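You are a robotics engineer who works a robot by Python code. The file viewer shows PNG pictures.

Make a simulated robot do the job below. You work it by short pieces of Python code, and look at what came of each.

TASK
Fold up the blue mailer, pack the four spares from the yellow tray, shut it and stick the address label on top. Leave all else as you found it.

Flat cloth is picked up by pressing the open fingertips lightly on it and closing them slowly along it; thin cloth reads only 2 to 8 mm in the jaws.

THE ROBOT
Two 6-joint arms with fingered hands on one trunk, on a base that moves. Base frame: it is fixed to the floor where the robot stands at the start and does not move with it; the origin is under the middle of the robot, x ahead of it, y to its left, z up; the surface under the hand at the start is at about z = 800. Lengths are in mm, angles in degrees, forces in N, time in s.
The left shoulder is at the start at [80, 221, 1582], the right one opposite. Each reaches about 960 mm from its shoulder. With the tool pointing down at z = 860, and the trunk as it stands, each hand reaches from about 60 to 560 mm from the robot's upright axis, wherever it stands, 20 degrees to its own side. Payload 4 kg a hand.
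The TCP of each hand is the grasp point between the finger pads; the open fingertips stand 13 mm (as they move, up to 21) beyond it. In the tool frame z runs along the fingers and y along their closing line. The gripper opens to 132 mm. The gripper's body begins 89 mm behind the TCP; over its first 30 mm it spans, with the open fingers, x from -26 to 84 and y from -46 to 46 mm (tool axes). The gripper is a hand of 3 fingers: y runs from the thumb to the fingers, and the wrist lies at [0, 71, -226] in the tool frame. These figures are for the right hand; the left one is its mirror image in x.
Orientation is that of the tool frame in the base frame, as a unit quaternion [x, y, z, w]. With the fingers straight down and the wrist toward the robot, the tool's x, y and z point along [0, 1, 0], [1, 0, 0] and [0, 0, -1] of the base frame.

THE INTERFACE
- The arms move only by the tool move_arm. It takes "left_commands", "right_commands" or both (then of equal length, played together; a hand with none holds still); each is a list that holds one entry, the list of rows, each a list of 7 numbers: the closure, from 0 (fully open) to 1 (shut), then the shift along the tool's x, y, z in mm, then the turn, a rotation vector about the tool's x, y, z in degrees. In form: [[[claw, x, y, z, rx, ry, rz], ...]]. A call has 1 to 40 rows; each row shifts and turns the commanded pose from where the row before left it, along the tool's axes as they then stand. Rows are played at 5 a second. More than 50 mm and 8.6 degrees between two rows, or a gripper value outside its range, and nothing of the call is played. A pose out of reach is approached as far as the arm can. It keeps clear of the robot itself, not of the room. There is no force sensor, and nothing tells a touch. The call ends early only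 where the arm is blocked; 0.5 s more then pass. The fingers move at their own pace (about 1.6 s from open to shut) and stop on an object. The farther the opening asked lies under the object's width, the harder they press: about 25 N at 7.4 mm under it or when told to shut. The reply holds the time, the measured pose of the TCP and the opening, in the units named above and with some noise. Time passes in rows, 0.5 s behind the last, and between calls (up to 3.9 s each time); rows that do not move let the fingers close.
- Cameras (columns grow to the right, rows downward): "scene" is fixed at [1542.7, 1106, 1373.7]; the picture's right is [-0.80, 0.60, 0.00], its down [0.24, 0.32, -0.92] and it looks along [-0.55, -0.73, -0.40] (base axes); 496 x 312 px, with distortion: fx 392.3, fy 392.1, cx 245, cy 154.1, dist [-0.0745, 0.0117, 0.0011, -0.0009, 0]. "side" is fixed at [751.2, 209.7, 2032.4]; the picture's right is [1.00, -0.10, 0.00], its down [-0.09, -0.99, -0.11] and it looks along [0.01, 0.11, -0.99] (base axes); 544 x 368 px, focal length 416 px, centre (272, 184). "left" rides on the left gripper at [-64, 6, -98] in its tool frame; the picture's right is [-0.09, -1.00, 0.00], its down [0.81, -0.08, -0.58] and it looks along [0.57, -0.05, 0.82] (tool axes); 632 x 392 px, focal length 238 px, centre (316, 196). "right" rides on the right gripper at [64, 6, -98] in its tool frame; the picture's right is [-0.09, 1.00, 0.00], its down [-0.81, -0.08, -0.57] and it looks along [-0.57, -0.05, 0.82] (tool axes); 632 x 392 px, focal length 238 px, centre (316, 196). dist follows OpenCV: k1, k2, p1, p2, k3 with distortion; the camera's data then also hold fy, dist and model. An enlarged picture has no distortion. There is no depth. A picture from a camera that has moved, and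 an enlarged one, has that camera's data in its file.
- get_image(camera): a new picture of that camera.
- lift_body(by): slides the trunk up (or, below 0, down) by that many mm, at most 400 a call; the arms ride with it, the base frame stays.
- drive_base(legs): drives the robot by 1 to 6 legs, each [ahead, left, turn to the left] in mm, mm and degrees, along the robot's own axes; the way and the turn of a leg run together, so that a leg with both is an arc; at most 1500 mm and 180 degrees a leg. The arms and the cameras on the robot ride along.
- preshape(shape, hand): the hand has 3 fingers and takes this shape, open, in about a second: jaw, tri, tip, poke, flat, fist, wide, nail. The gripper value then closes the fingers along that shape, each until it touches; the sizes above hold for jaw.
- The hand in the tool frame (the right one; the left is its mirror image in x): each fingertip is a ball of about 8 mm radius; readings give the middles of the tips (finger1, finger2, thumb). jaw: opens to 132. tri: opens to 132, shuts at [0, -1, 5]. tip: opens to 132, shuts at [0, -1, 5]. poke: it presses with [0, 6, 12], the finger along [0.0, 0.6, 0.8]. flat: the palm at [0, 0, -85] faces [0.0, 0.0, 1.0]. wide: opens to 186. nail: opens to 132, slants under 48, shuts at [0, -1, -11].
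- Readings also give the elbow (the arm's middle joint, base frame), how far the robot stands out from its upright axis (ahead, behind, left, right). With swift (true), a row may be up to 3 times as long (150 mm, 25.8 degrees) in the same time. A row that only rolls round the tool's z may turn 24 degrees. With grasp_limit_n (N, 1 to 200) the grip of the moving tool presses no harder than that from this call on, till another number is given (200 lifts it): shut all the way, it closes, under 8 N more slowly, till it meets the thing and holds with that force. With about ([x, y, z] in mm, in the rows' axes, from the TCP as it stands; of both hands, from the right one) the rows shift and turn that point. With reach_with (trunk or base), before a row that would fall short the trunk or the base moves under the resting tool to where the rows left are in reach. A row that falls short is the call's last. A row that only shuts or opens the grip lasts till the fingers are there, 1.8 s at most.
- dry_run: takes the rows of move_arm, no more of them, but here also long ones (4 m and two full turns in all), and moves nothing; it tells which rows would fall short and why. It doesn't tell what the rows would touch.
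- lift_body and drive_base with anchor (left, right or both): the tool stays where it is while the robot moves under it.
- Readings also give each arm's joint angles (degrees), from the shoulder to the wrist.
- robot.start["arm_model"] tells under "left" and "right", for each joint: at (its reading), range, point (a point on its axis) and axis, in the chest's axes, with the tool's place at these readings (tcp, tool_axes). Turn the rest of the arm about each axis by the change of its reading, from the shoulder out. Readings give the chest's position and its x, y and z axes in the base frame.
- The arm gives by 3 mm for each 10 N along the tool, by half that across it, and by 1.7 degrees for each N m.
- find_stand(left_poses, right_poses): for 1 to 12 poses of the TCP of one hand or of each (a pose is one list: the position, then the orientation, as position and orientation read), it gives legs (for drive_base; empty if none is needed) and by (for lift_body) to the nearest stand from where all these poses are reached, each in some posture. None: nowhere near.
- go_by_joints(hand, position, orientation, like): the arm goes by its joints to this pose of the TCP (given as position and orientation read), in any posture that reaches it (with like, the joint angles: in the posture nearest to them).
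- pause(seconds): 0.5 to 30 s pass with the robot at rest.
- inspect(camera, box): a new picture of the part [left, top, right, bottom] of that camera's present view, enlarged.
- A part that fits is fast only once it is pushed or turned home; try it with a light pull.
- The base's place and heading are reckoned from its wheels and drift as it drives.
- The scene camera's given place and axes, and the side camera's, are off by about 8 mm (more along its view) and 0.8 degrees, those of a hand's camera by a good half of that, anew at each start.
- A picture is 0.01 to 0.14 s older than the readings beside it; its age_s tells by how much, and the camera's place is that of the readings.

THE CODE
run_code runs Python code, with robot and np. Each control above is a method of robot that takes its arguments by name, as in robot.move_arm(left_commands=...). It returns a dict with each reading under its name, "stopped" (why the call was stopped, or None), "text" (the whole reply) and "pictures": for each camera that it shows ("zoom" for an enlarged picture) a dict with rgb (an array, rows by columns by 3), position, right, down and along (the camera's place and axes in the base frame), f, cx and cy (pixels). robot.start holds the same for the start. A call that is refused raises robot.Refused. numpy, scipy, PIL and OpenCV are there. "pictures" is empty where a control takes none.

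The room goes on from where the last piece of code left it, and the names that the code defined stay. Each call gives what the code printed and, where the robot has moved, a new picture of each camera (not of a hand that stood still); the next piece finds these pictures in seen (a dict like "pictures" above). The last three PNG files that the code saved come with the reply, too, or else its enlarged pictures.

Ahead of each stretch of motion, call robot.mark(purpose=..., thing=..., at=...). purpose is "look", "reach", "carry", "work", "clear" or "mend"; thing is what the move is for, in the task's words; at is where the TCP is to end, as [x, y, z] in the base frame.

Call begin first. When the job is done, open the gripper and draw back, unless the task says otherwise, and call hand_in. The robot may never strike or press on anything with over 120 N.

Request:
begin()

```text
The code runs in /workdir/runs/start0.
time: 0.0
left_position: [281.7, 729.5, 1046.6]
left_orientation: [0.707, 0.707, -0.001, 0.0]
left_finger_gap: 131.8
left_shape: jaw
left_fingertips: [[-12.4, 74.0, 5.0], [12.2, 74.7, 4.3], [0.0, -75.5, 3.3]]
left_joint angles: [62.0, 31.9, 0.0, 63.2, -37.5, -111.5, -71.0]
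left_elbow: [189.1, 424.2, 1284.6]
right_position: [630.3, -14.7, 1052.6]
right_orientation: [0.707, 0.707, -0.002, 0.0]
right_finger_gap: 132.0
right_shape: jaw
right_fingertips: [[12.1, 73.9, 5.0], [-11.6, 75.0, 5.4], [-0.4, -75.3, 3.5]]
right_joint angles: [-18.2, 53.6, 0.0, 24.3, 12.9, -115.7, 19.8]
right_elbow: [389.1, -121.8, 1391.2]
trunk travel left (down, up): [-834.0, 6.0]
robot x, y, heading: [-1.8, 4.0, 0.1]
stands out: [765.0, 290.0, 781.0, 308.0]
chest position: [3.9, 3.0, 1582.3]
chest axes: [[1.0, 0.0, -0.0028], [0.0, 1.0, -0.002], [0.0028, 0.002, 1.0]]
at 0 s; pictures: scene, right, left, side
```

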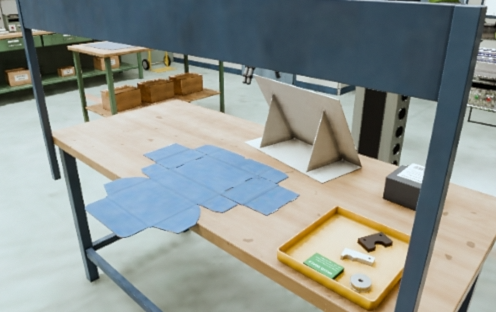

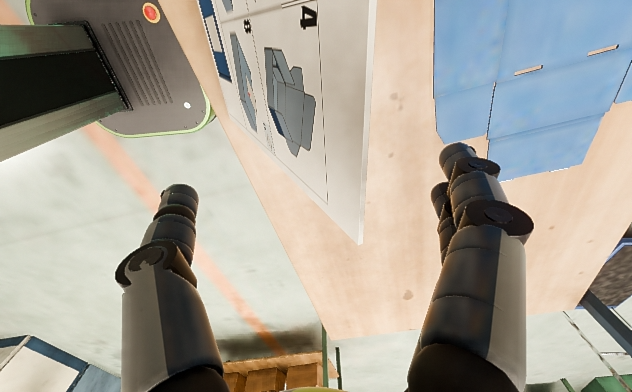

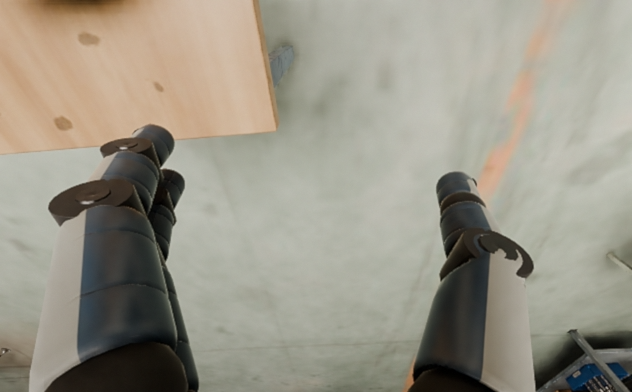

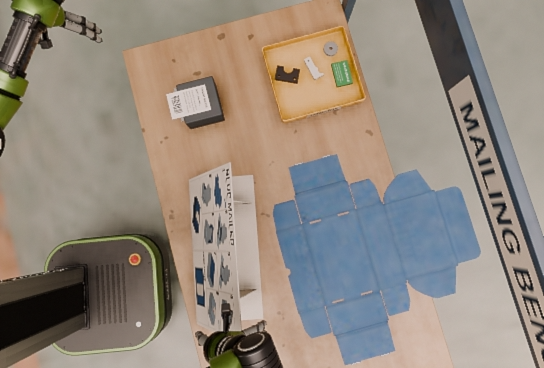

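```python
print(robot.start.keys())
print(robot.start['text'])
print(robot.start['arm_model'])
for k,v in robot.start['pictures'].items():
    print(k,{a:(b if a!='rgb' else b.shape) for a,b in v.items()})
r=robot.inspect(camera='side',box=[260,140,500,368])
print(r['text'])
r=robot.inspect(camera='side',box=[170,150,270,340])
r=robot.inspect(camera='scene',box=[70,120,320,260])
```

```text
dict_keys(['stopped', 'text', 'time', 'left_position', 'left_orientation', 'left_finger_gap', 'left_shape', 'left_fingertips', 'left_joint angles', 'left_elbow', 'right_position', 'right_orientation', 'right_finger_gap', 'right_shape', 'right_fingertips', 'right_joint angles', 'right_elbow', 'trunk travel left (down, up)', 'robot x, y, heading', 'stands out', 'chest position', 'chest axes', 'pictures', 'arm_model'])
time: 0.0
left_position: [281.7, 729.5, 1046.6]
left_orientation: [0.707, 0.707, -0.001, 0.0]
left_finger_gap: 131.8
left_shape: jaw
left_fingertips: [[-12.4, 74.0, 5.0], [12.2, 74.7, 4.3], [0.0, -75.5, 3.3]]
left_joint angles: [62.0, 31.9, 0.0, 63.2, -37.5, -111.5, -71.0]
left_elbow: [189.1, 424.2, 1284.6]
right_position: [630.3, -14.7, 1052.6]
right_orientation: [0.707, 0.707, -0.002, 0.0]
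right_finger_gap: 132.0
right_shape: jaw
right_fingertips: [[12.1, 73.9, 5.0], [-11.6, 75.0, 5.4], [-0.4, -75.3, 3.5]]
right_joint angles: [-18.2, 53.6, 0.0, 24.3, 12.9, -115.7, 19.8]
right_elbow: [389.1, -121.8, 1391.2]
trunk travel left (down, up): [-834.0, 6.0]
robot x, y, heading: [-1.8, 4.0, 0.1]
stands out: [765.0, 290.0, 781.0, 308.0]
chest position: [3.9, 3.0, 1582.3]
chest axes: [[1.0, 0.0, -0.0028], [0.0, 1.0, -0.002], [0.0028, 0.002, 1.0]]
{'left': {'at': [62.04, 31.92, 0.0, 63.16, -37.54, -111.53, -71.04], 'range': [[-107.0, 107.0], [-66.0, 124.0], [0.0, 0.0], [2.0, 147.0], [-164.0, 164.0], [-115.0, 115.0], [-172.0, 172.0]], 'point': [[75.3, 217.4, 104.4], [75.6, 217.7, 0.8], [103.8, 270.4, -94.5], [184.5, 421.8, -296.7], [237.2, 521.1, -324.5], [345.8, 725.7, -303.2], [301.0, 725.9, -357.0]], 'axis': [[-0.0028, -0.002, 1.0], [0.8833, -0.4688, 0.0015], [0.0, 0.0, 0.0], [0.8833, -0.4688, 0.0015], [-0.4667, -0.8797, -0.0915], [0.7274, -0.3229, -0.6055], [0.6393, -0.002, 0.769]], 'slides': [False, False, False, False, False, False, False], 'tcp': [276.1, 726.4, -529.1], 'tool_axes': [[-0.0003, 1.0, 0.0029], [1.0, 0.0003, 0.0046], [0.0046, 0.0029, -1.0]]}, 'right': {'at': [-18.19, 53.56, 0.0, 24.27, 12.88, -115.74, 19.78], 'range': [[-107.0, 107.0], [-66.0, 124.0], [0.0, 0.0], [2.0, 147.0], [-164.0, 164.0], [-115.0, 115.0], [-172.0, 172.0]], 'point': [[75.3, -224.2, 103.5], [75.6, -224.0, -0.1], [161.8, -195.6, -66.6], [384.2, -122.4, -191.2], [478.4, -91.4, -251.1], [694.5, -20.3, -299.3], [649.7, -20.2, -353.1]], 'axis': [[0.0028, 0.002, -1.0], [0.3122, -0.95, -0.001], [0.0, 0.0, 0.0], [0.3122, -0.95, -0.001], [0.9293, 0.3056, -0.2075], [0.2603, -0.9403, -0.2191], [-0.6397, 0.002, -0.7687]], 'slides': [False, False, False, False, False, False, False], 'tcp': [624.7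, -19.7, -525.2], 'tool_axes': [[-0.0002, 1.0, 0.0028], [1.0, 0.0002, 0.0041], [0.0041, 0.0028, -1.0]]}}
scene {'position': array([1542.7, 1106. , 1373.7]), 'right': array([-0.7966,  0.6045,  0.    ]), 'down': array([ 0.2399,  0.3161, -0.9179]), 'along': array([-0.5549, -0.7312, -0.3969]), 'f': 392.3, 'cx': 245.0, 'cy': 154.1, 'fy': 392.1, 'dist': array([-0.0745,  0.0117,  0.0011, -0.0009,  0.    ]), 'model': 'radial', 'age_s': 0.074, 'rgb': (312, 496, 3)}
right {'position': array([ 637.4,   48.2, 1151.5]), 'right': array([ 0.9957, -0.0925, -0.0011]), 'down': array([-0.075 , -0.8149,  0.5747]), 'along': array([-0.0541, -0.5721, -0.8183]), 'f': 237.9, 'cx': 316.0, 'cy': 196.0, 'age_s': 0.071, 'rgb': (392, 632, 3)}
left {'position': array([ 287.6,  667.3, 1144.8]), 'right': array([-0.9957, -0.0931,  0.0014]), 'down': array([-0.0754,  0.8158,  0.5734]), 'along': array([-0.0546,  0.5709, -0.8193]), 'f': 237.9, 'cx': 316.0, 'cy': 196.0, 'age_s': 0.086, 'rgb': (392, 632, 3)}
side {'position': array([ 751.2,  209.7, 2032.4]), 'right': array([ 0.9955, -0.0952,  0.    ]), 'down': array([-0.0946, -0.9894, -0.1101]), 'along': array([ 0.0105,  0.1096, -0.9939]), 'f': 416.0, 'cx': 272.0, 'cy': 184.0, 'age_s': 0.08, 'rgb': (368, 544, 3)}
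1.61 times; it has an f, cx and cy of its own
at 0 s; pictures: 002_zoom.png, 003_zoom.png, 004_zoom.png
```

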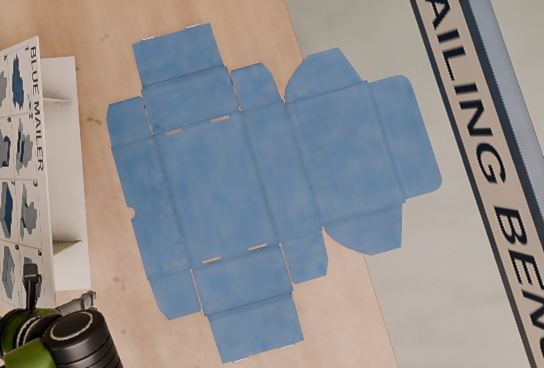

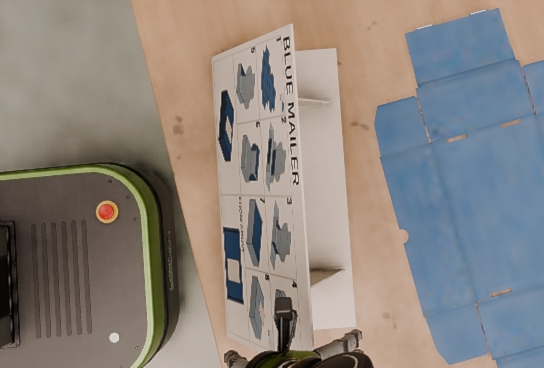

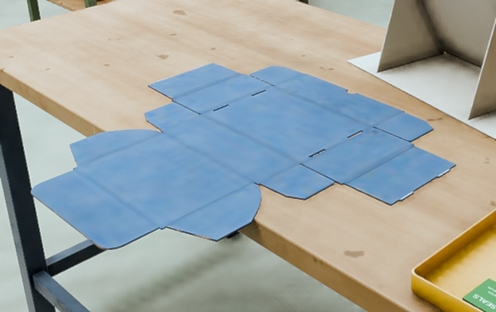

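```python
import cv2
from PIL import Image
def save(name,a): Image.fromarray(np.asarray(a).astype(np.uint8)).save(name)
a=robot.inspect(camera='side',box=[175,160,265,250])['pictures']['zoom']
b=robot.inspect(camera='side',box=[175,240,265,330])['pictures']['zoom']
c=robot.inspect(camera='right',box=[190,0,390,250])['pictures']['zoom']
print(a['rgb'].shape)
save('a.png',np.rot90(a['rgb'],1));save('b.png',np.rot90(b['rgb'],1));save('c.png',np.rot90(c['rgb'],1))
```

```text
(368, 544, 3)
at 0 s; pictures: a.png, b.png, c.png
```

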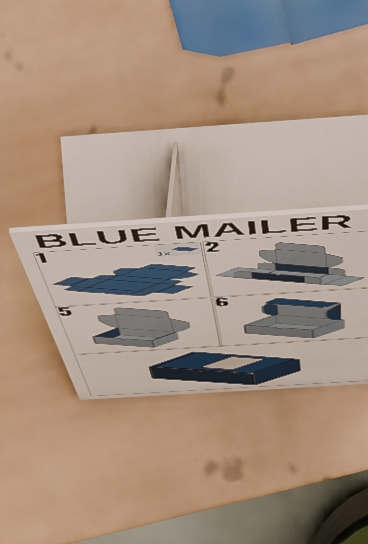

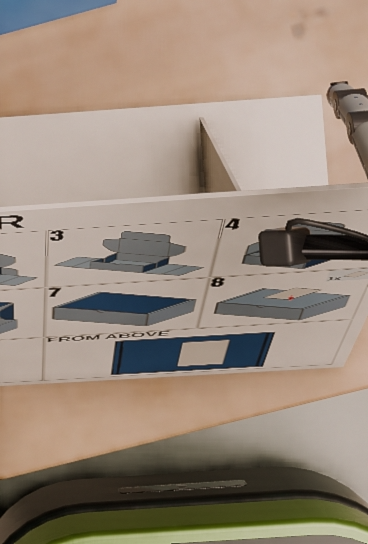

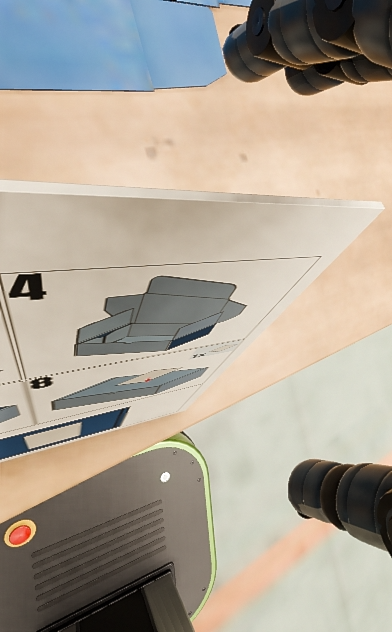

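```python
def zoom(cam,box): return robot.inspect(camera=cam,box=[int(round(x)) for x in box])['pictures']['zoom']
ims=[]
for y0 in (165,205,245,285):
    z=zoom('side',[185,y0,245,y0+50])
    im=np.rot90(z['rgb'],1)
    ims.append(im)
    print(im.shape)
for i,j in enumerate([(0,1),(2,3)]):
    w=np.hstack([ims[k][60:500] for k in j])
    save(f'p{i}.png',cv2.resize(w,None,fx=1.6,fy=2.2,interpolation=cv2.INTER_CUBIC))
z=zoom('right',[210,10,340,180])
save('p3.png',cv2.resize(np.rot90(z['rgb'],1),None,fx=2,fy=2,interpolation=cv2.INTER_CUBIC))
```

```text
(544, 368, 3)
(544, 368, 3)
(544, 368, 3)
(544, 368, 3)
at 0 s; pictures: p0.png, p1.png, p3.png
```

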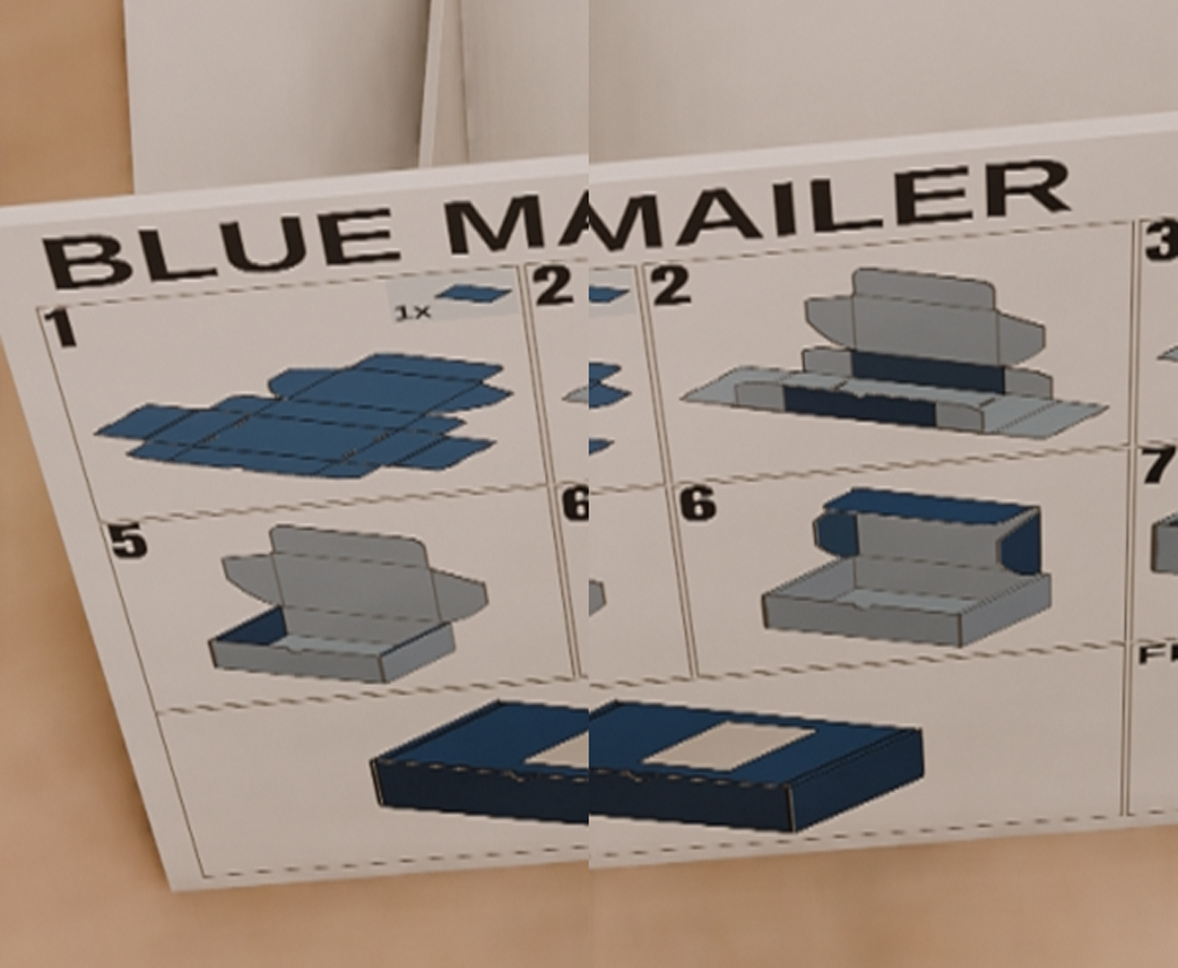

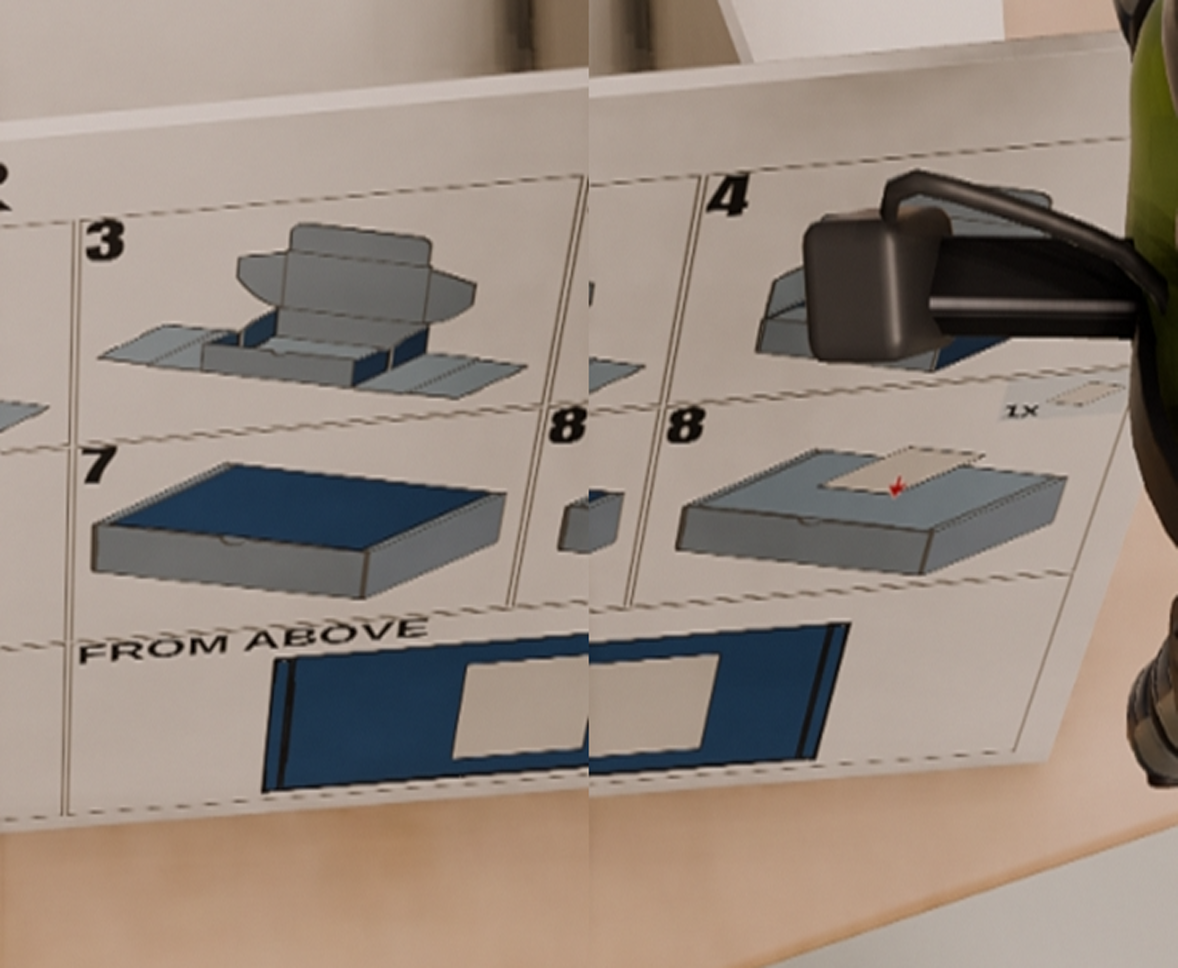

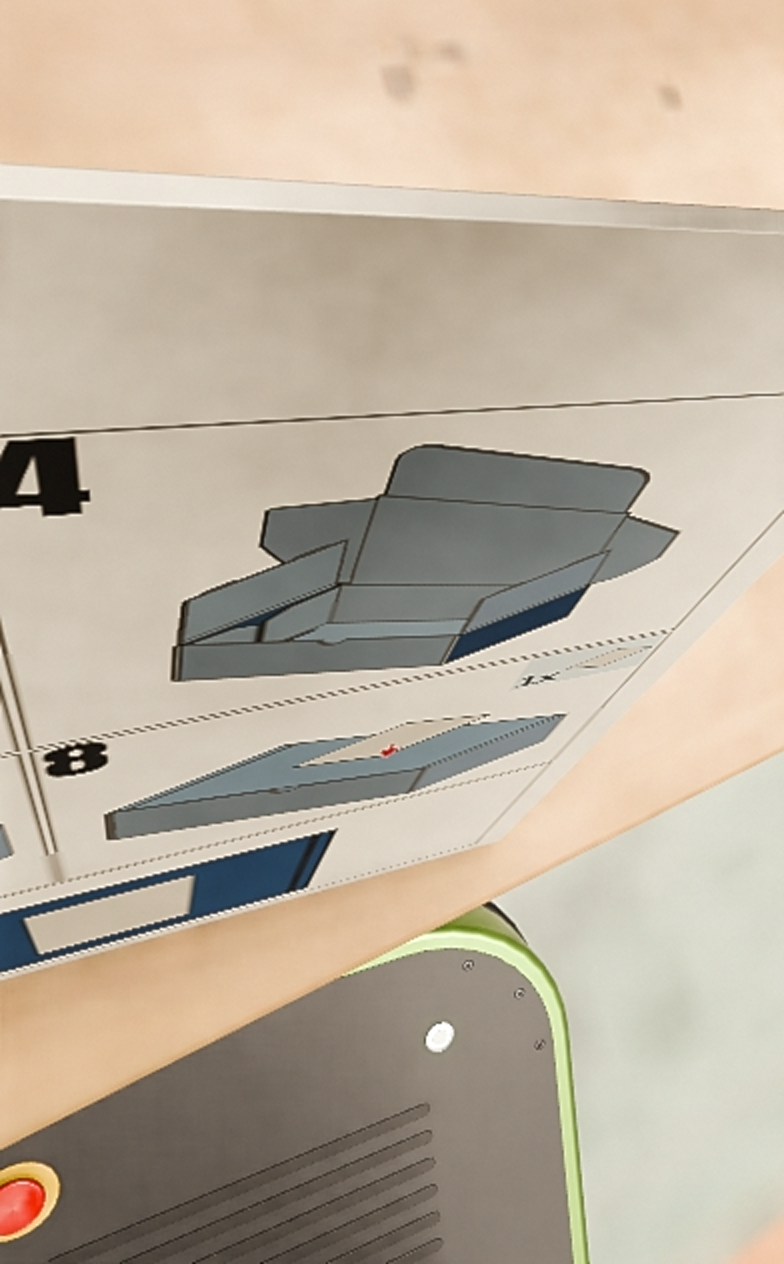

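```python
from scipy.spatial.transform import Rotation as Rot
def ray(c,u,v):
    x=(u-c['cx'])/c['f']; y=(v-c['cy'])/c.get('fy',c['f'])
    if c.get('dist') is not None and np.any(c['dist']):
        p=cv2.undistortPoints(np.array([[[x,y]]],float),np.eye(3),np.array(c['dist']))[0,0]; x,y=p
    d=x*np.array(c['right'])+y*np.array(c['down'])+np.array(c['along'])
    return np.array(c['position'],float),d/np.linalg.norm(d)
def onz(c,u,v,z):
    o,d=ray(c,u,v); return o+d*(z-o[2])/d[2]
def proj(c,P):
    P=np.asarray(P,float); q=P-np.array(c['position'])
    x=q@np.array(c['right']); y=q@np.array(c['down']); z=q@np.array(c['along'])
    x=x/z;y=y/z
    if c.get('dist') is not None and np.any(c['dist']):
        k1,k2,p1,p2,k3=c['dist']; r2=x*x+y*y; s=1+k1*r2+k2*r2*r2+k3*r2**3
        x,y=x*s+2*p1*x*y+p2*(r2+2*x*x), y*s+p1*(r2+2*y*y)+2*p2*x*y
    return np.stack([c['cx']+c['f']*x,c['cy']+c.get('fy',c['f'])*y],-1)
def tri(obs):
    A=np.zeros((3,3));b=np.zeros(3)
    rs=[ray(*o) for o in obs]
    for o,d in rs:
        M=np.eye(3)-np.outer(d,d);A+=M;b+=M@o
    P=np.linalg.solve(A,b)
    return P,[round(float(np.linalg.norm(np.cross(P-o,d))),1) for o,d in rs]
def ortho(cams,O,ex,ey,xr,yr,s):
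    # image columns along ex, rows along -ey
    xs=np.arange(xr[0],xr[1],1/s); ys=np.arange(yr[1],yr[0],-1/s)
    X,Y=np.meshgrid(xs,ys)
    P=np.array(O)+X[...,None]*np.array(ex)+Y[...,None]*np.array(ey)
    out=np.zeros(X.shape+(3,),np.uint8)
    for c in cams:
        uv=proj(c,P).astype(np.float32)
        h,w=c['rgb'].shape[:2]
        m=(uv[...,0]>1)&(uv[...,0]<w-2)&(uv[...,1]>1)&(uv[...,1]<h-2)&((P-np.array(c['position']))@np.array(c['along'])>0)
        im=cv2.remap(np.ascontiguousarray(c['rgb']),uv[...,0]-0.5,uv[...,1]-0.5,cv2.INTER_CUBIC)
        out[m]=im[m]
    return out
def grid(im,xr,yr,s,step=50,col=(255,255,0)):
    im=im.copy()
    for x in np.arange(np.ceil(xr[0]/step)*step,xr[1],step):
        u=int(round((x-xr[0])*s)); 
        for y in np.arange(np.ceil(yr[0]/step)*step,yr[1],step):
            v=int(round((yr[1]-y)*s)); cv2.drawMarker(im,(u,v),col,cv2.MARKER_CROSS,7,1)
        cv2.putText(im,str(int(x)),(u-12,12),0,0.4,(255,0,0),1)
    for y in np.arange(np.ceil(yr[0]/step)*step,yr[1],step):
        v=int(round((yr[1]-y)*s));cv2.putText(im,str(int(y)),(0,v+4),0,0.4,(255,0,0),1)
    return im
tiles=[zoom('side',[x,y,x+120,y+80]) for x in (260,370) for y in (145,216,288)]
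xr=(700,1400);yr=(-260,460)
im=ortho(tiles,[0,0,803],[1,0,0],[0,1,0],xr,yr,1.6)
save('o.png',grid(im,xr,yr,1.6))
S0=robot.start['pictures']
xr=(200,1500);yr=(-300,950)
save('o2.png',grid(ortho([S0['side']],[0,0,800],[1,0,0],[0,1,0],xr,yr,0.8),xr,yr,0.8,100))
tiles2=[zoom('scene',[x,y,x+120,y+75]) for x in (75,185) for y in (130,175)]
xr=(700,1400);yr=(-260,460)
save('o3.png',grid(ortho(tiles2,[0,0,803],[1,0,0],[0,1,0],xr,yr,1.6),xr,yr,1.6))
```

```text
at 0 s; pictures: o.png, o2.png, o3.png
```

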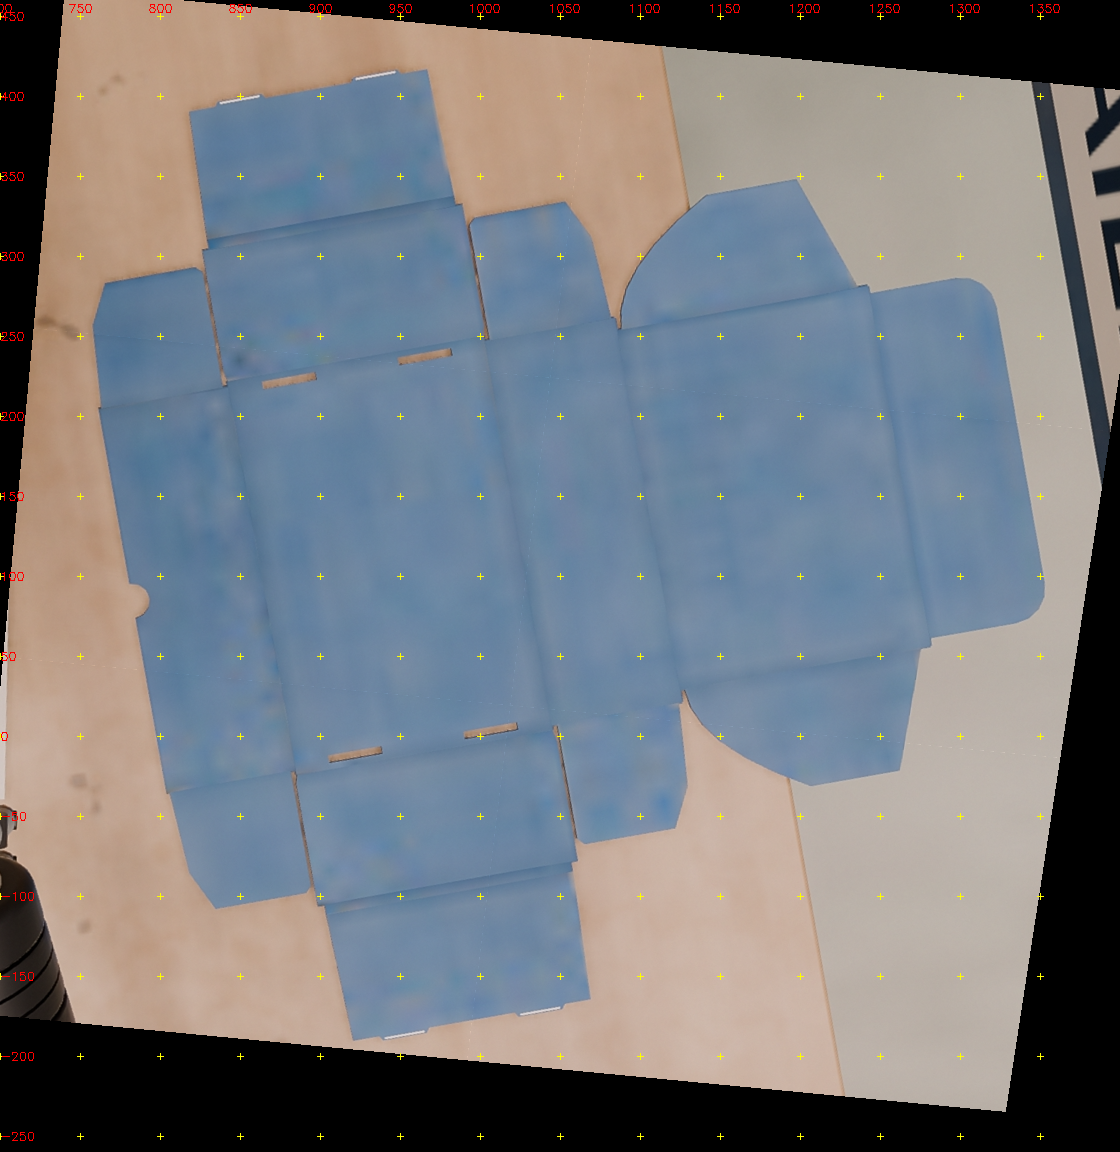

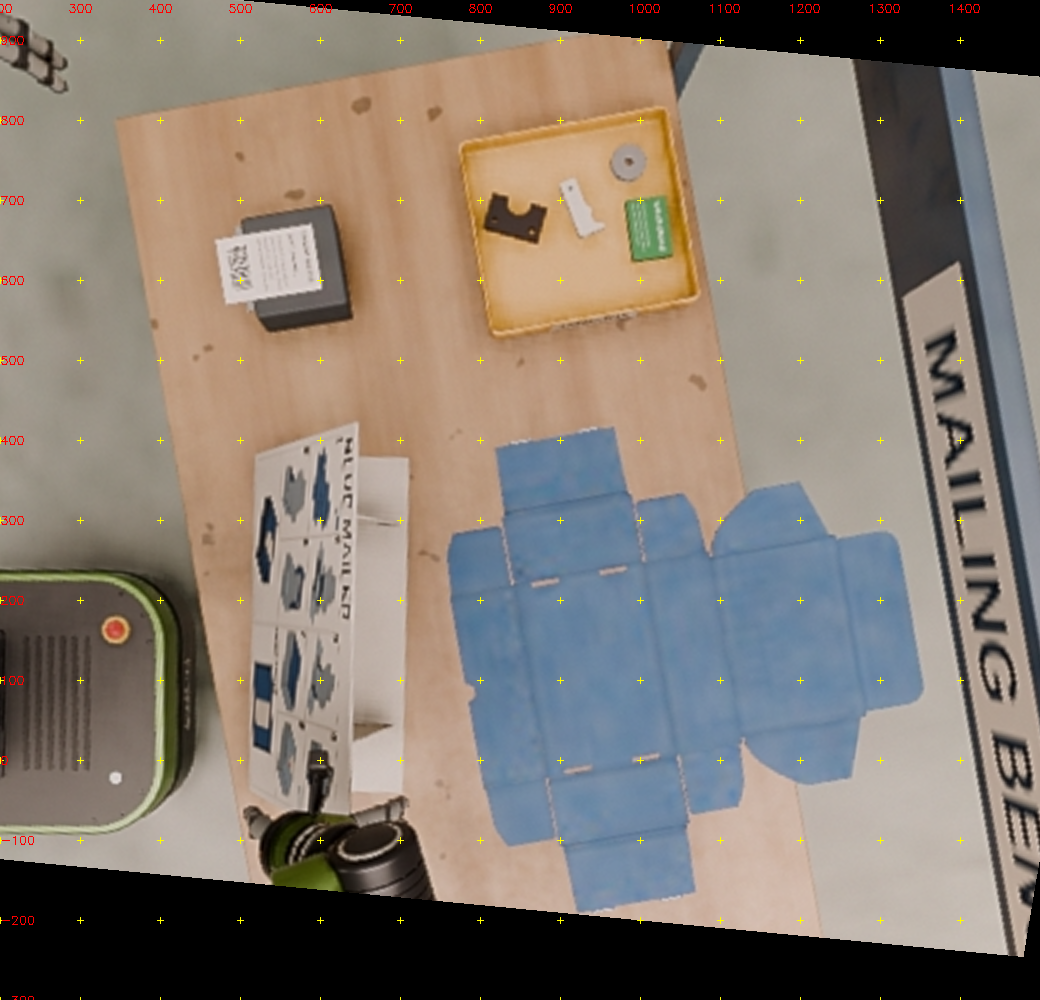

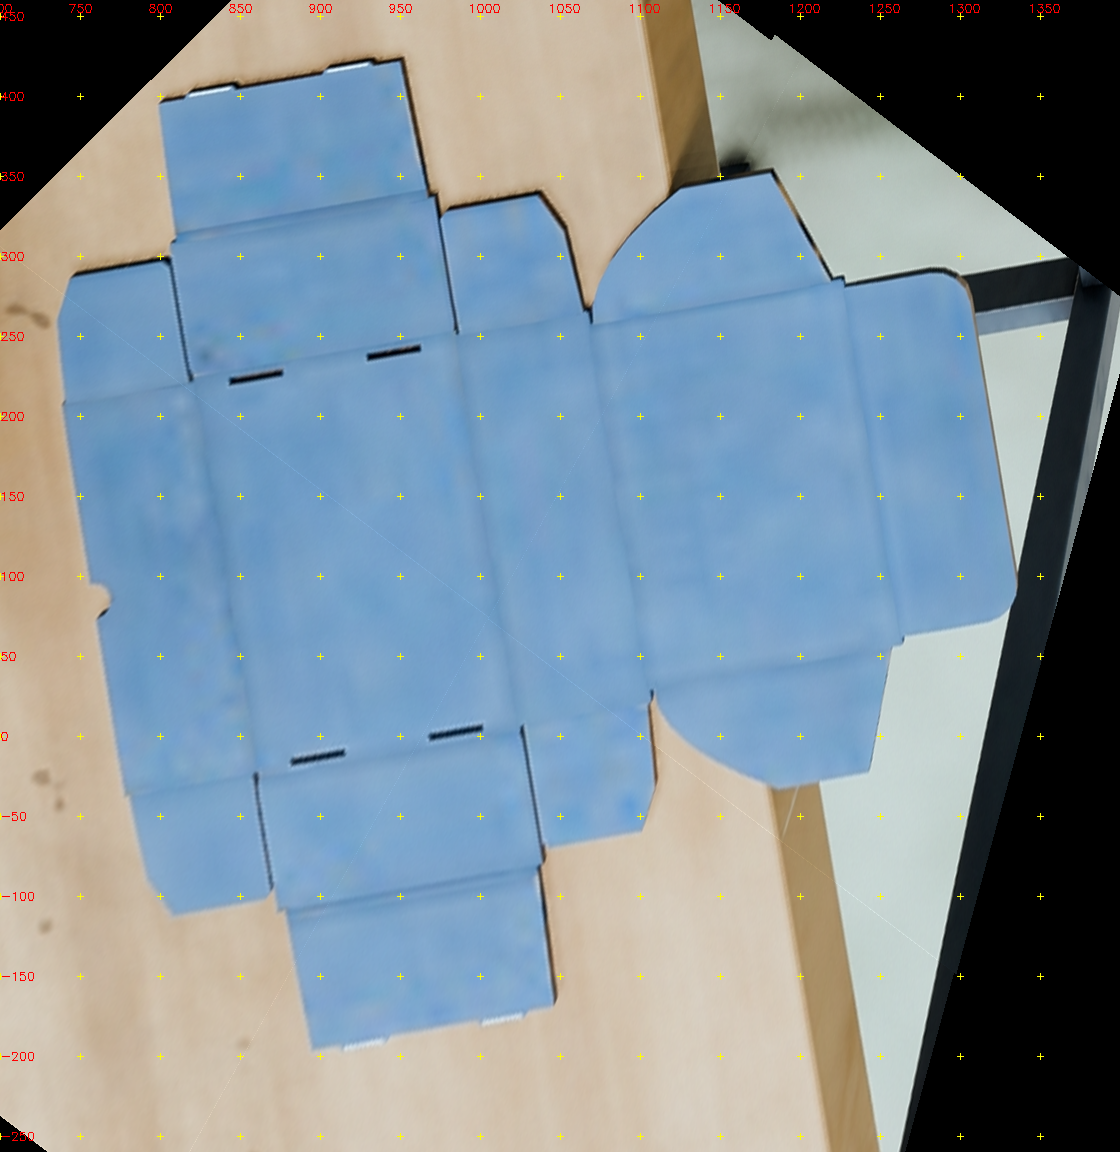

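```python
z=robot.get_image(camera='scene')['pictures']['scene']
save('s.png',cv2.resize(z['rgb'],None,fx=2.4,fy=2.4,interpolation=cv2.INTER_CUBIC))
a=zoom('side',[20,0,110,60]); b=zoom('side',[150,65,240,135]); c=zoom('side',[255,20,375,125]); d=zoom('scene',[370,150,460,215])
save('t.png',np.vstack([np.hstack([a['rgb'],b['rgb']]),np.hstack([c['rgb'],cv2.resize(d['rgb'],(544,368))])]))
a=zoom('right',[130,170,230,260]); b=zoom('right',[410,130,530,230]); c=zoom('left',[110,110,210,210]); d=zoom('scene',[225,55,315,115])
save('u.png',np.vstack([np.hstack([a['rgb'],b['rgb']]),np.hstack([c['rgb'],cv2.resize(d['rgb'],(632,392))])]))
```

```text
at 0 s; pictures: s.png, t.png, u.png
```

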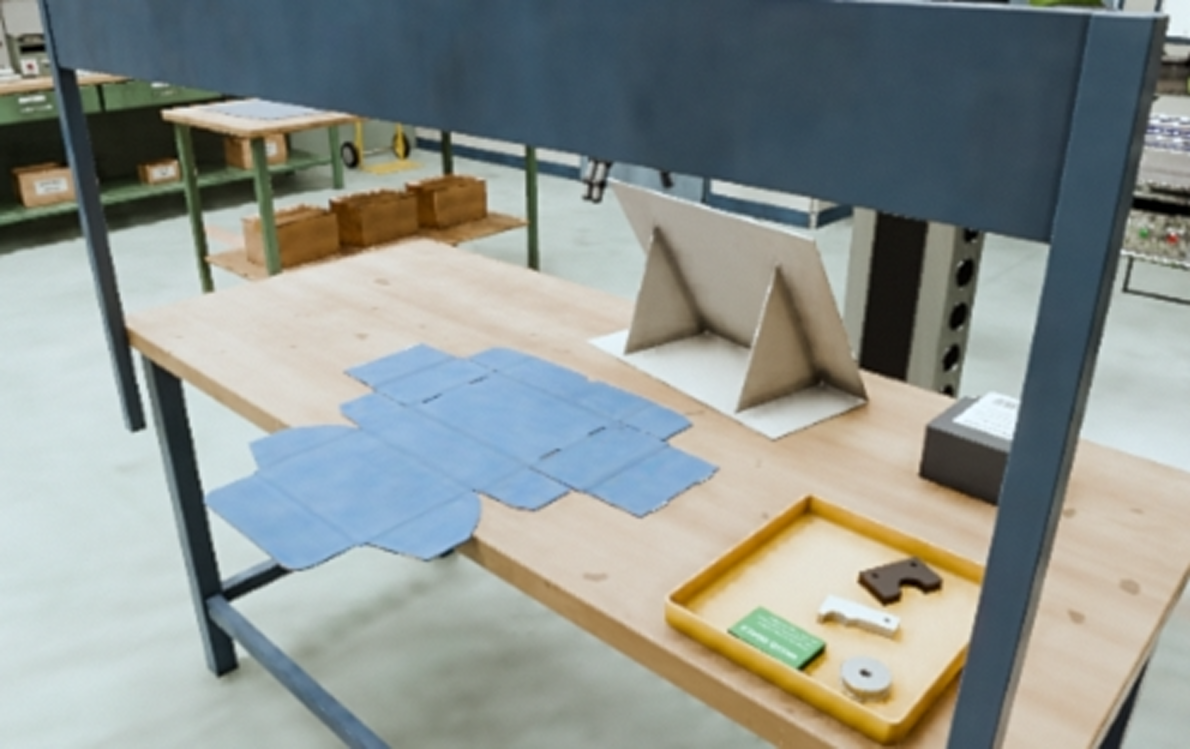

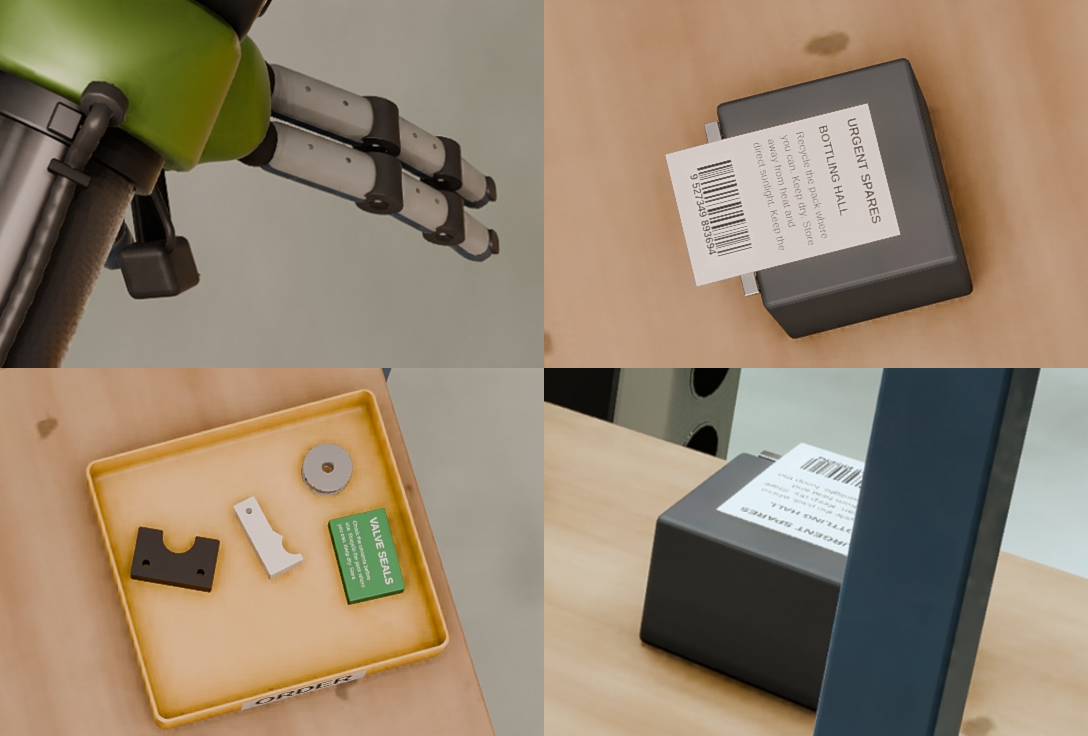

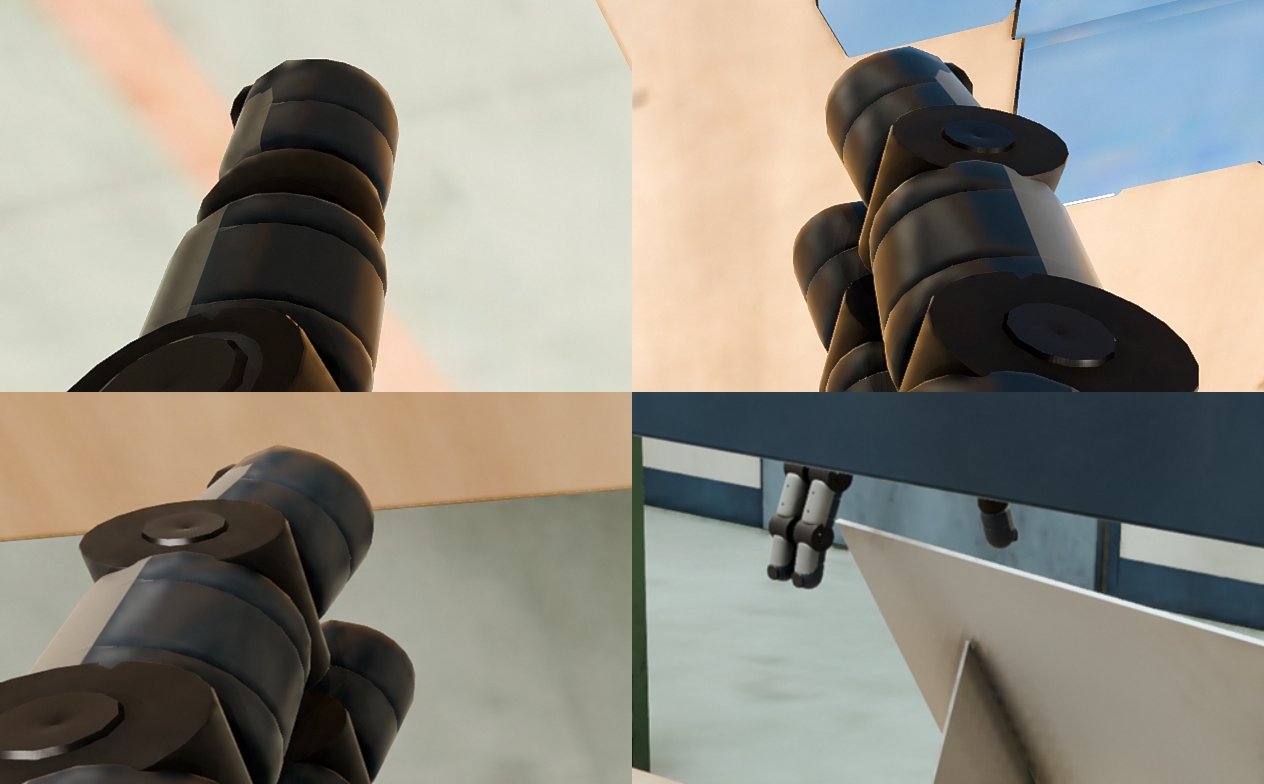

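```python
np.set_printoptions(precision=1,suppress=True)
sc=S0['scene'];sd=S0['side'];rc=S0['right'];lc=S0['left']
print('table far right',onz(sc,126/2.4,318/2.4,800),'near right',onz(sc,422/2.4,237/2.4,800))
print('near right by right cam',onz(rc,329,339,800),'near left by left cam',onz(lc,277,131,800),'side',onz(sd,122,52,800))
print('card top right',tri([(sc,610/2.4,181/2.4),(rc,361,245)]))
print('card top left',tri([(sc,814/2.4,233/2.4),(sd,231,163)]))
print('card base', onz(sc,588/2.4,341/2.4,802),onz(sc,773/2.4,438/2.4,802),onz(sc,868/2.4,402/2.4,802))
AM=robot.start['arm_model']
def T_(R,p):
    T=np.eye(4);T[:3,:3]=R;T[:3,3]=p;return T
JI=[0,1,3,4,5,6]
def rotm(a,th):
    K=np.array([[0,-a[2],a[1]],[a[2],0,-a[0]],[-a[1],a[0],0]]);return np.eye(3)+np.sin(th)*K+(1-np.cos(th))*K@K
MOD={}
for h in AM:
    m=AM[h];ax=np.array(m['axis'])[JI];ax=ax/np.linalg.norm(ax,axis=1)[:,None]
    R0=Rot.from_matrix(np.array(m['tool_axes']).T).as_matrix()
    MOD[h]=dict(ax=ax,pt=np.array(m['point'])[JI],at=np.array(m['at'])[JI],rng=np.array(m['range'])[JI],T0=T_(R0,m['tcp']))
def fk(h,q,full=False):
    m=MOD[h];R=np.eye(3);p=np.zeros(3);pts=[];axs=[]
    for i in range(6):
        pts.append(R@m['pt'][i]+p);axs.append(R@m['ax'][i])
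        Ri=rotm(m['ax'][i],np.radians(q[i]-m['at'][i]));pi=m['pt'][i]-Ri@m['pt'][i]
        p=R@pi+p;R=R@Ri
    T=T_(R,p)@m['T0']
    return (T,np.array(pts),np.array(axs)) if full else T
def ik(h,T,q0,it=60,clip=True):
    q=np.array(q0,float);m=MOD[h]
    for k in range(it):
        F,pts,axs=fk(h,q,True)
        e=np.r_[T[:3,3]-F[:3,3],200*Rot.from_matrix(T[:3,:3]@F[:3,:3].T).as_rotvec()]
        if np.linalg.norm(e)<0.05:break
        J=np.vstack([np.cross(axs,F[:3,3]-pts).T,200*axs.T])
        dq=np.linalg.solve(J.T@J+25*np.eye(6),J.T@e);dq*=min(1,0.35/np.abs(dq).max())
        q=q+np.degrees(dq)
        if clip:q=np.clip(q,m['rng'][:,0],m['rng'][:,1]+np.array([0,0,0,0,0,0]))
    return q,np.linalg.norm(e)
for h in MOD:
    print(h,fk(h,np.zeros(6),True))
# finger joints from right camera in tool frame
camT=dict(position=np.array([64,6,-98.]),right=np.array([-0.0925,0.9957,0.0]),down=np.array([-0.815,-0.075,-0.5747]),along=np.array([-0.572,-0.054,0.818]),f=237.9,cx=316,cy=196)
def onx(c,u,v,x):
    o,d=ray(c,u,v);return o+d*(x-o[0])/d[0]
print('f1 tip',proj(camT,[12,74,5]),'thumb',proj(camT,[0,-75,4]))
print('f1 distal joint',onx(camT,483,164,23),'mid joint',onx(camT,500,213,24),'thumb joint',onx(camT,153,256,12))
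```

```text
table far right [1258.8 -640.3  800. ] near right [ 579.4 -792.8  800. ]
near right by right cam [ 604.1 -744.9  800. ] near left by left cam [333.2 795.6 800. ] side [342.  798.1 800. ]
card top right (array([ 646.4,  -27.8, 1072.2]), [7.6, 7.6])
card top left (array([ 663.3,  382.2, 1074.2]), [11.4, 11.4])
card base [671.  -42.6 802. ] [686.1 379.6 802. ] [494.7 386.4 802. ]
left (array([[  -0. ,    0.8,    0.6,  169.1],
       [   1. ,   -0. ,    0. ,  219.6],
       [   0. ,    0.6,   -0.8, -934.2],
       [   0. ,    0. ,    0. ,    1. ]]), array([[  75.3,  217.4,  104.4],
       [  75.7,  217.6,    0.8],
       [ 114.6,  218.3, -374. ],
       [  77. ,  218.6, -483.5],
       [  77.6,  219.1, -716.2],
       [  77.8,  219.3, -786.2]]), array([[-0., -0.,  1.],
       [ 0., -1., -0.],
       [ 0., -1., -0.],
       [-0., -0.,  1.],
       [ 0., -1., -0.],
       [-0., -0.,  1.]]))
right (array([[   0. ,    0.8,    0.6,  169.1],
       [   1. ,   -0. ,    0. , -222.2],
       [   0. ,    0.6,   -0.8, -935.1],
       [   0. ,    0. ,    0. ,    1. ]]), array([[  75.3, -224.2,  103.5],
       [  75.6, -224. ,   -0.1],
       [ 114.7, -223.3, -375. ],
       [  77. , -223.1, -484.5],
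       [  77.7, -222.6, -717.1],
       [  77.8, -222.5, -787.1]]), array([[ 0.,  0., -1.],
       [ 0., -1., -0.],
       [ 0., -1., -0.],
       [ 0.,  0., -1.],
       [-0., -1., -0.],
       [ 0.,  0., -1.]]))
f1 tip [472.4 148.7] thumb [173.1 195.3]
f1 distal joint [ 23.   56.9 -28.4] mid joint [ 24.   46.5 -53.7] thumb joint [ 12. -49. -49.]
at 0 s; pictures: none, as the robot has not moved
```

```python
import time
th=np.radians(9.95);ex=np.array([np.cos(th),np.sin(th),0]);ey=np.array([-np.sin(th),np.cos(th),0])
O=np.array([943.5,113.5,803])
tiles=[zoom('side',[x,y,x+90,y+61]) for x in (265,335,405) for y in (148,201,254,307)]
xr=(-180,180);yr=(-20,310)
save('o.png',grid(ortho(tiles,O,ex,ey,xr,yr,3),xr,yr,3,20))
xr=(-180,180);yr=(-310,20)
save('o2.png',grid(ortho(tiles,O,ex,ey,xr,yr,3),xr,yr,3,20))
xr=(120,420);yr=(-210,210)
save('o3.png',grid(ortho(tiles,O,ex,ey,xr,yr,2.5),xr,yr,2.5,20))
```

```text
at 0 s; pictures: o.png, o2.png, o3.png
```

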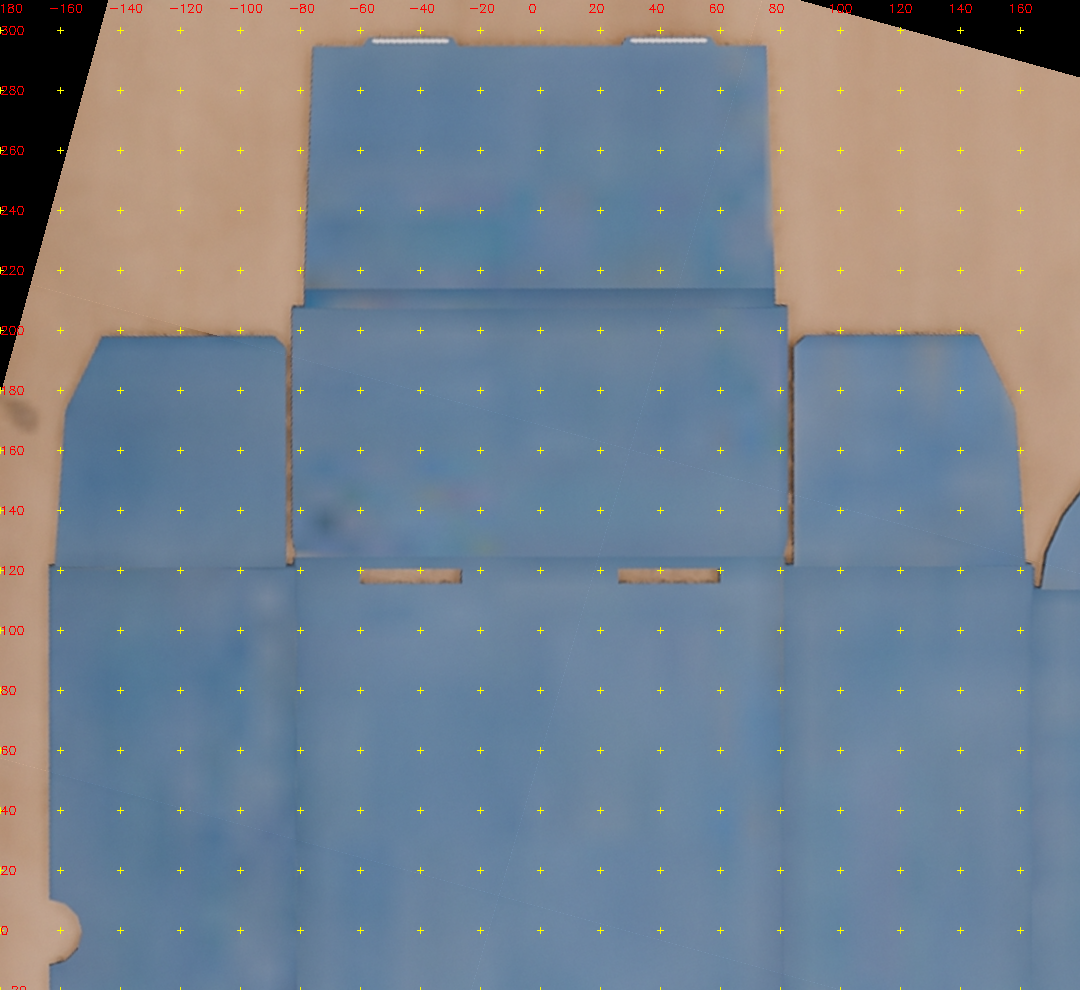

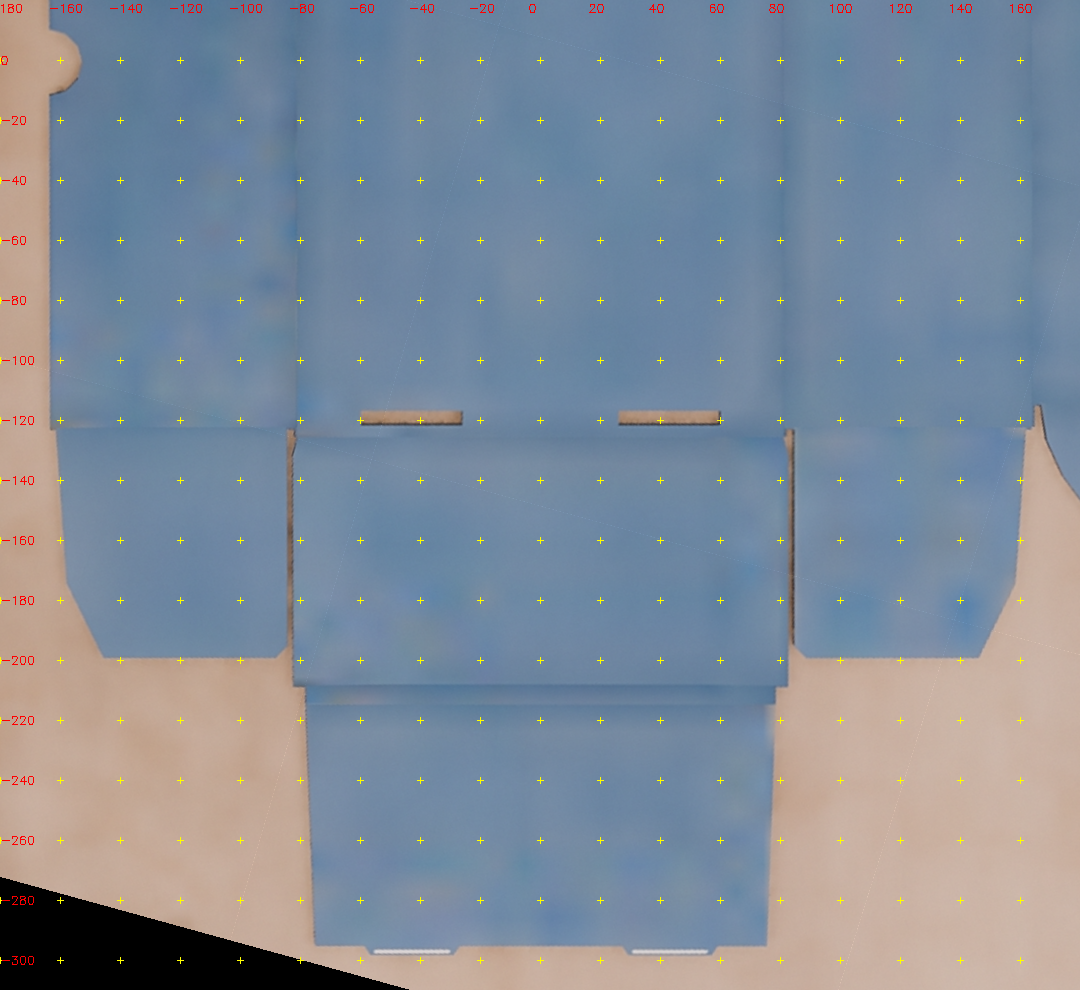

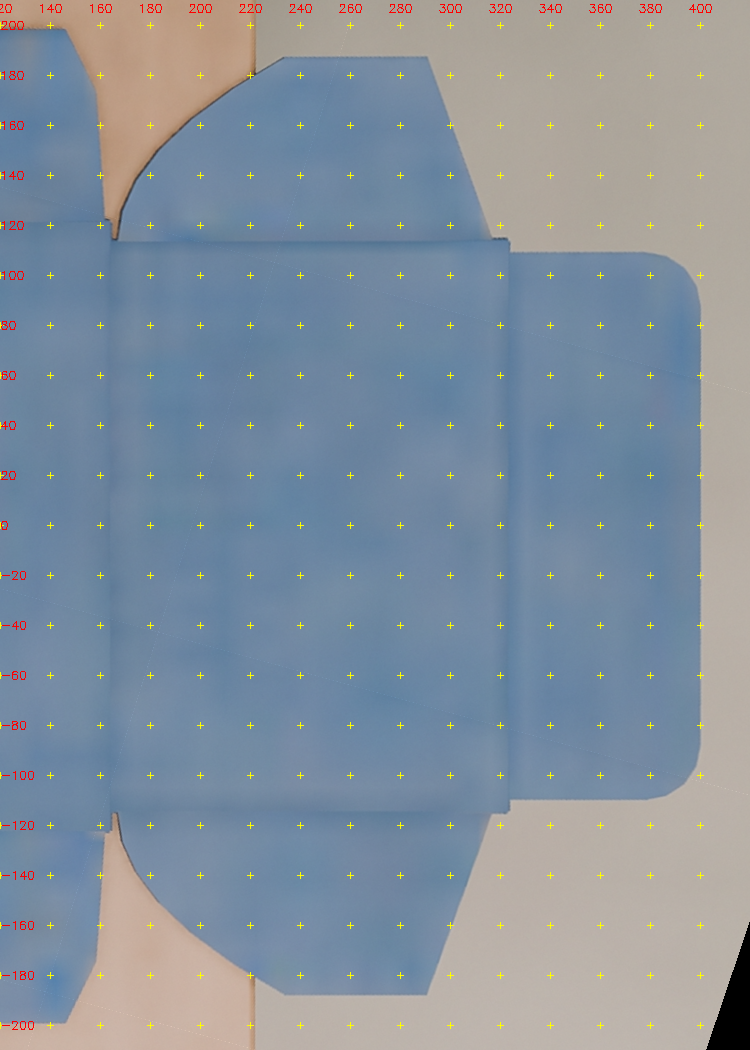

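```python
tr=[zoom('right',[x,y,x+130,y+81]) for x in (400,502) for y in (0,60,120)]
xr=(-260,200);yr=(-320,20)
save('o.png',grid(ortho([rc]+tr,O,ex,ey,xr,yr,2.4),xr,yr,2.4,20))
xr=(-260,420);yr=(-330,330)
save('o2.png',grid(ortho([sc]+tiles2,O,ex,ey,xr,yr,1.7),xr,yr,1.7,40))
ts=[zoom('scene',[x,y,x+130,y+82]) for x in (30,130) for y in (85,130)]
tr2=[zoom('right',[x,y,x+200,y+124]) for x in (250,430) for y in (160,260)]
xr=(-560,300);yr=(-900,-200)
save('o3.png',np.vstack([grid(ortho(c,O-[0,0,3],ex,ey,xr,yr,1),xr,yr,1,50) for c in ([sc]+ts,[rc]+tr2)]))
```

```text
at 0 s; pictures: o.png, o2.png, o3.png
```

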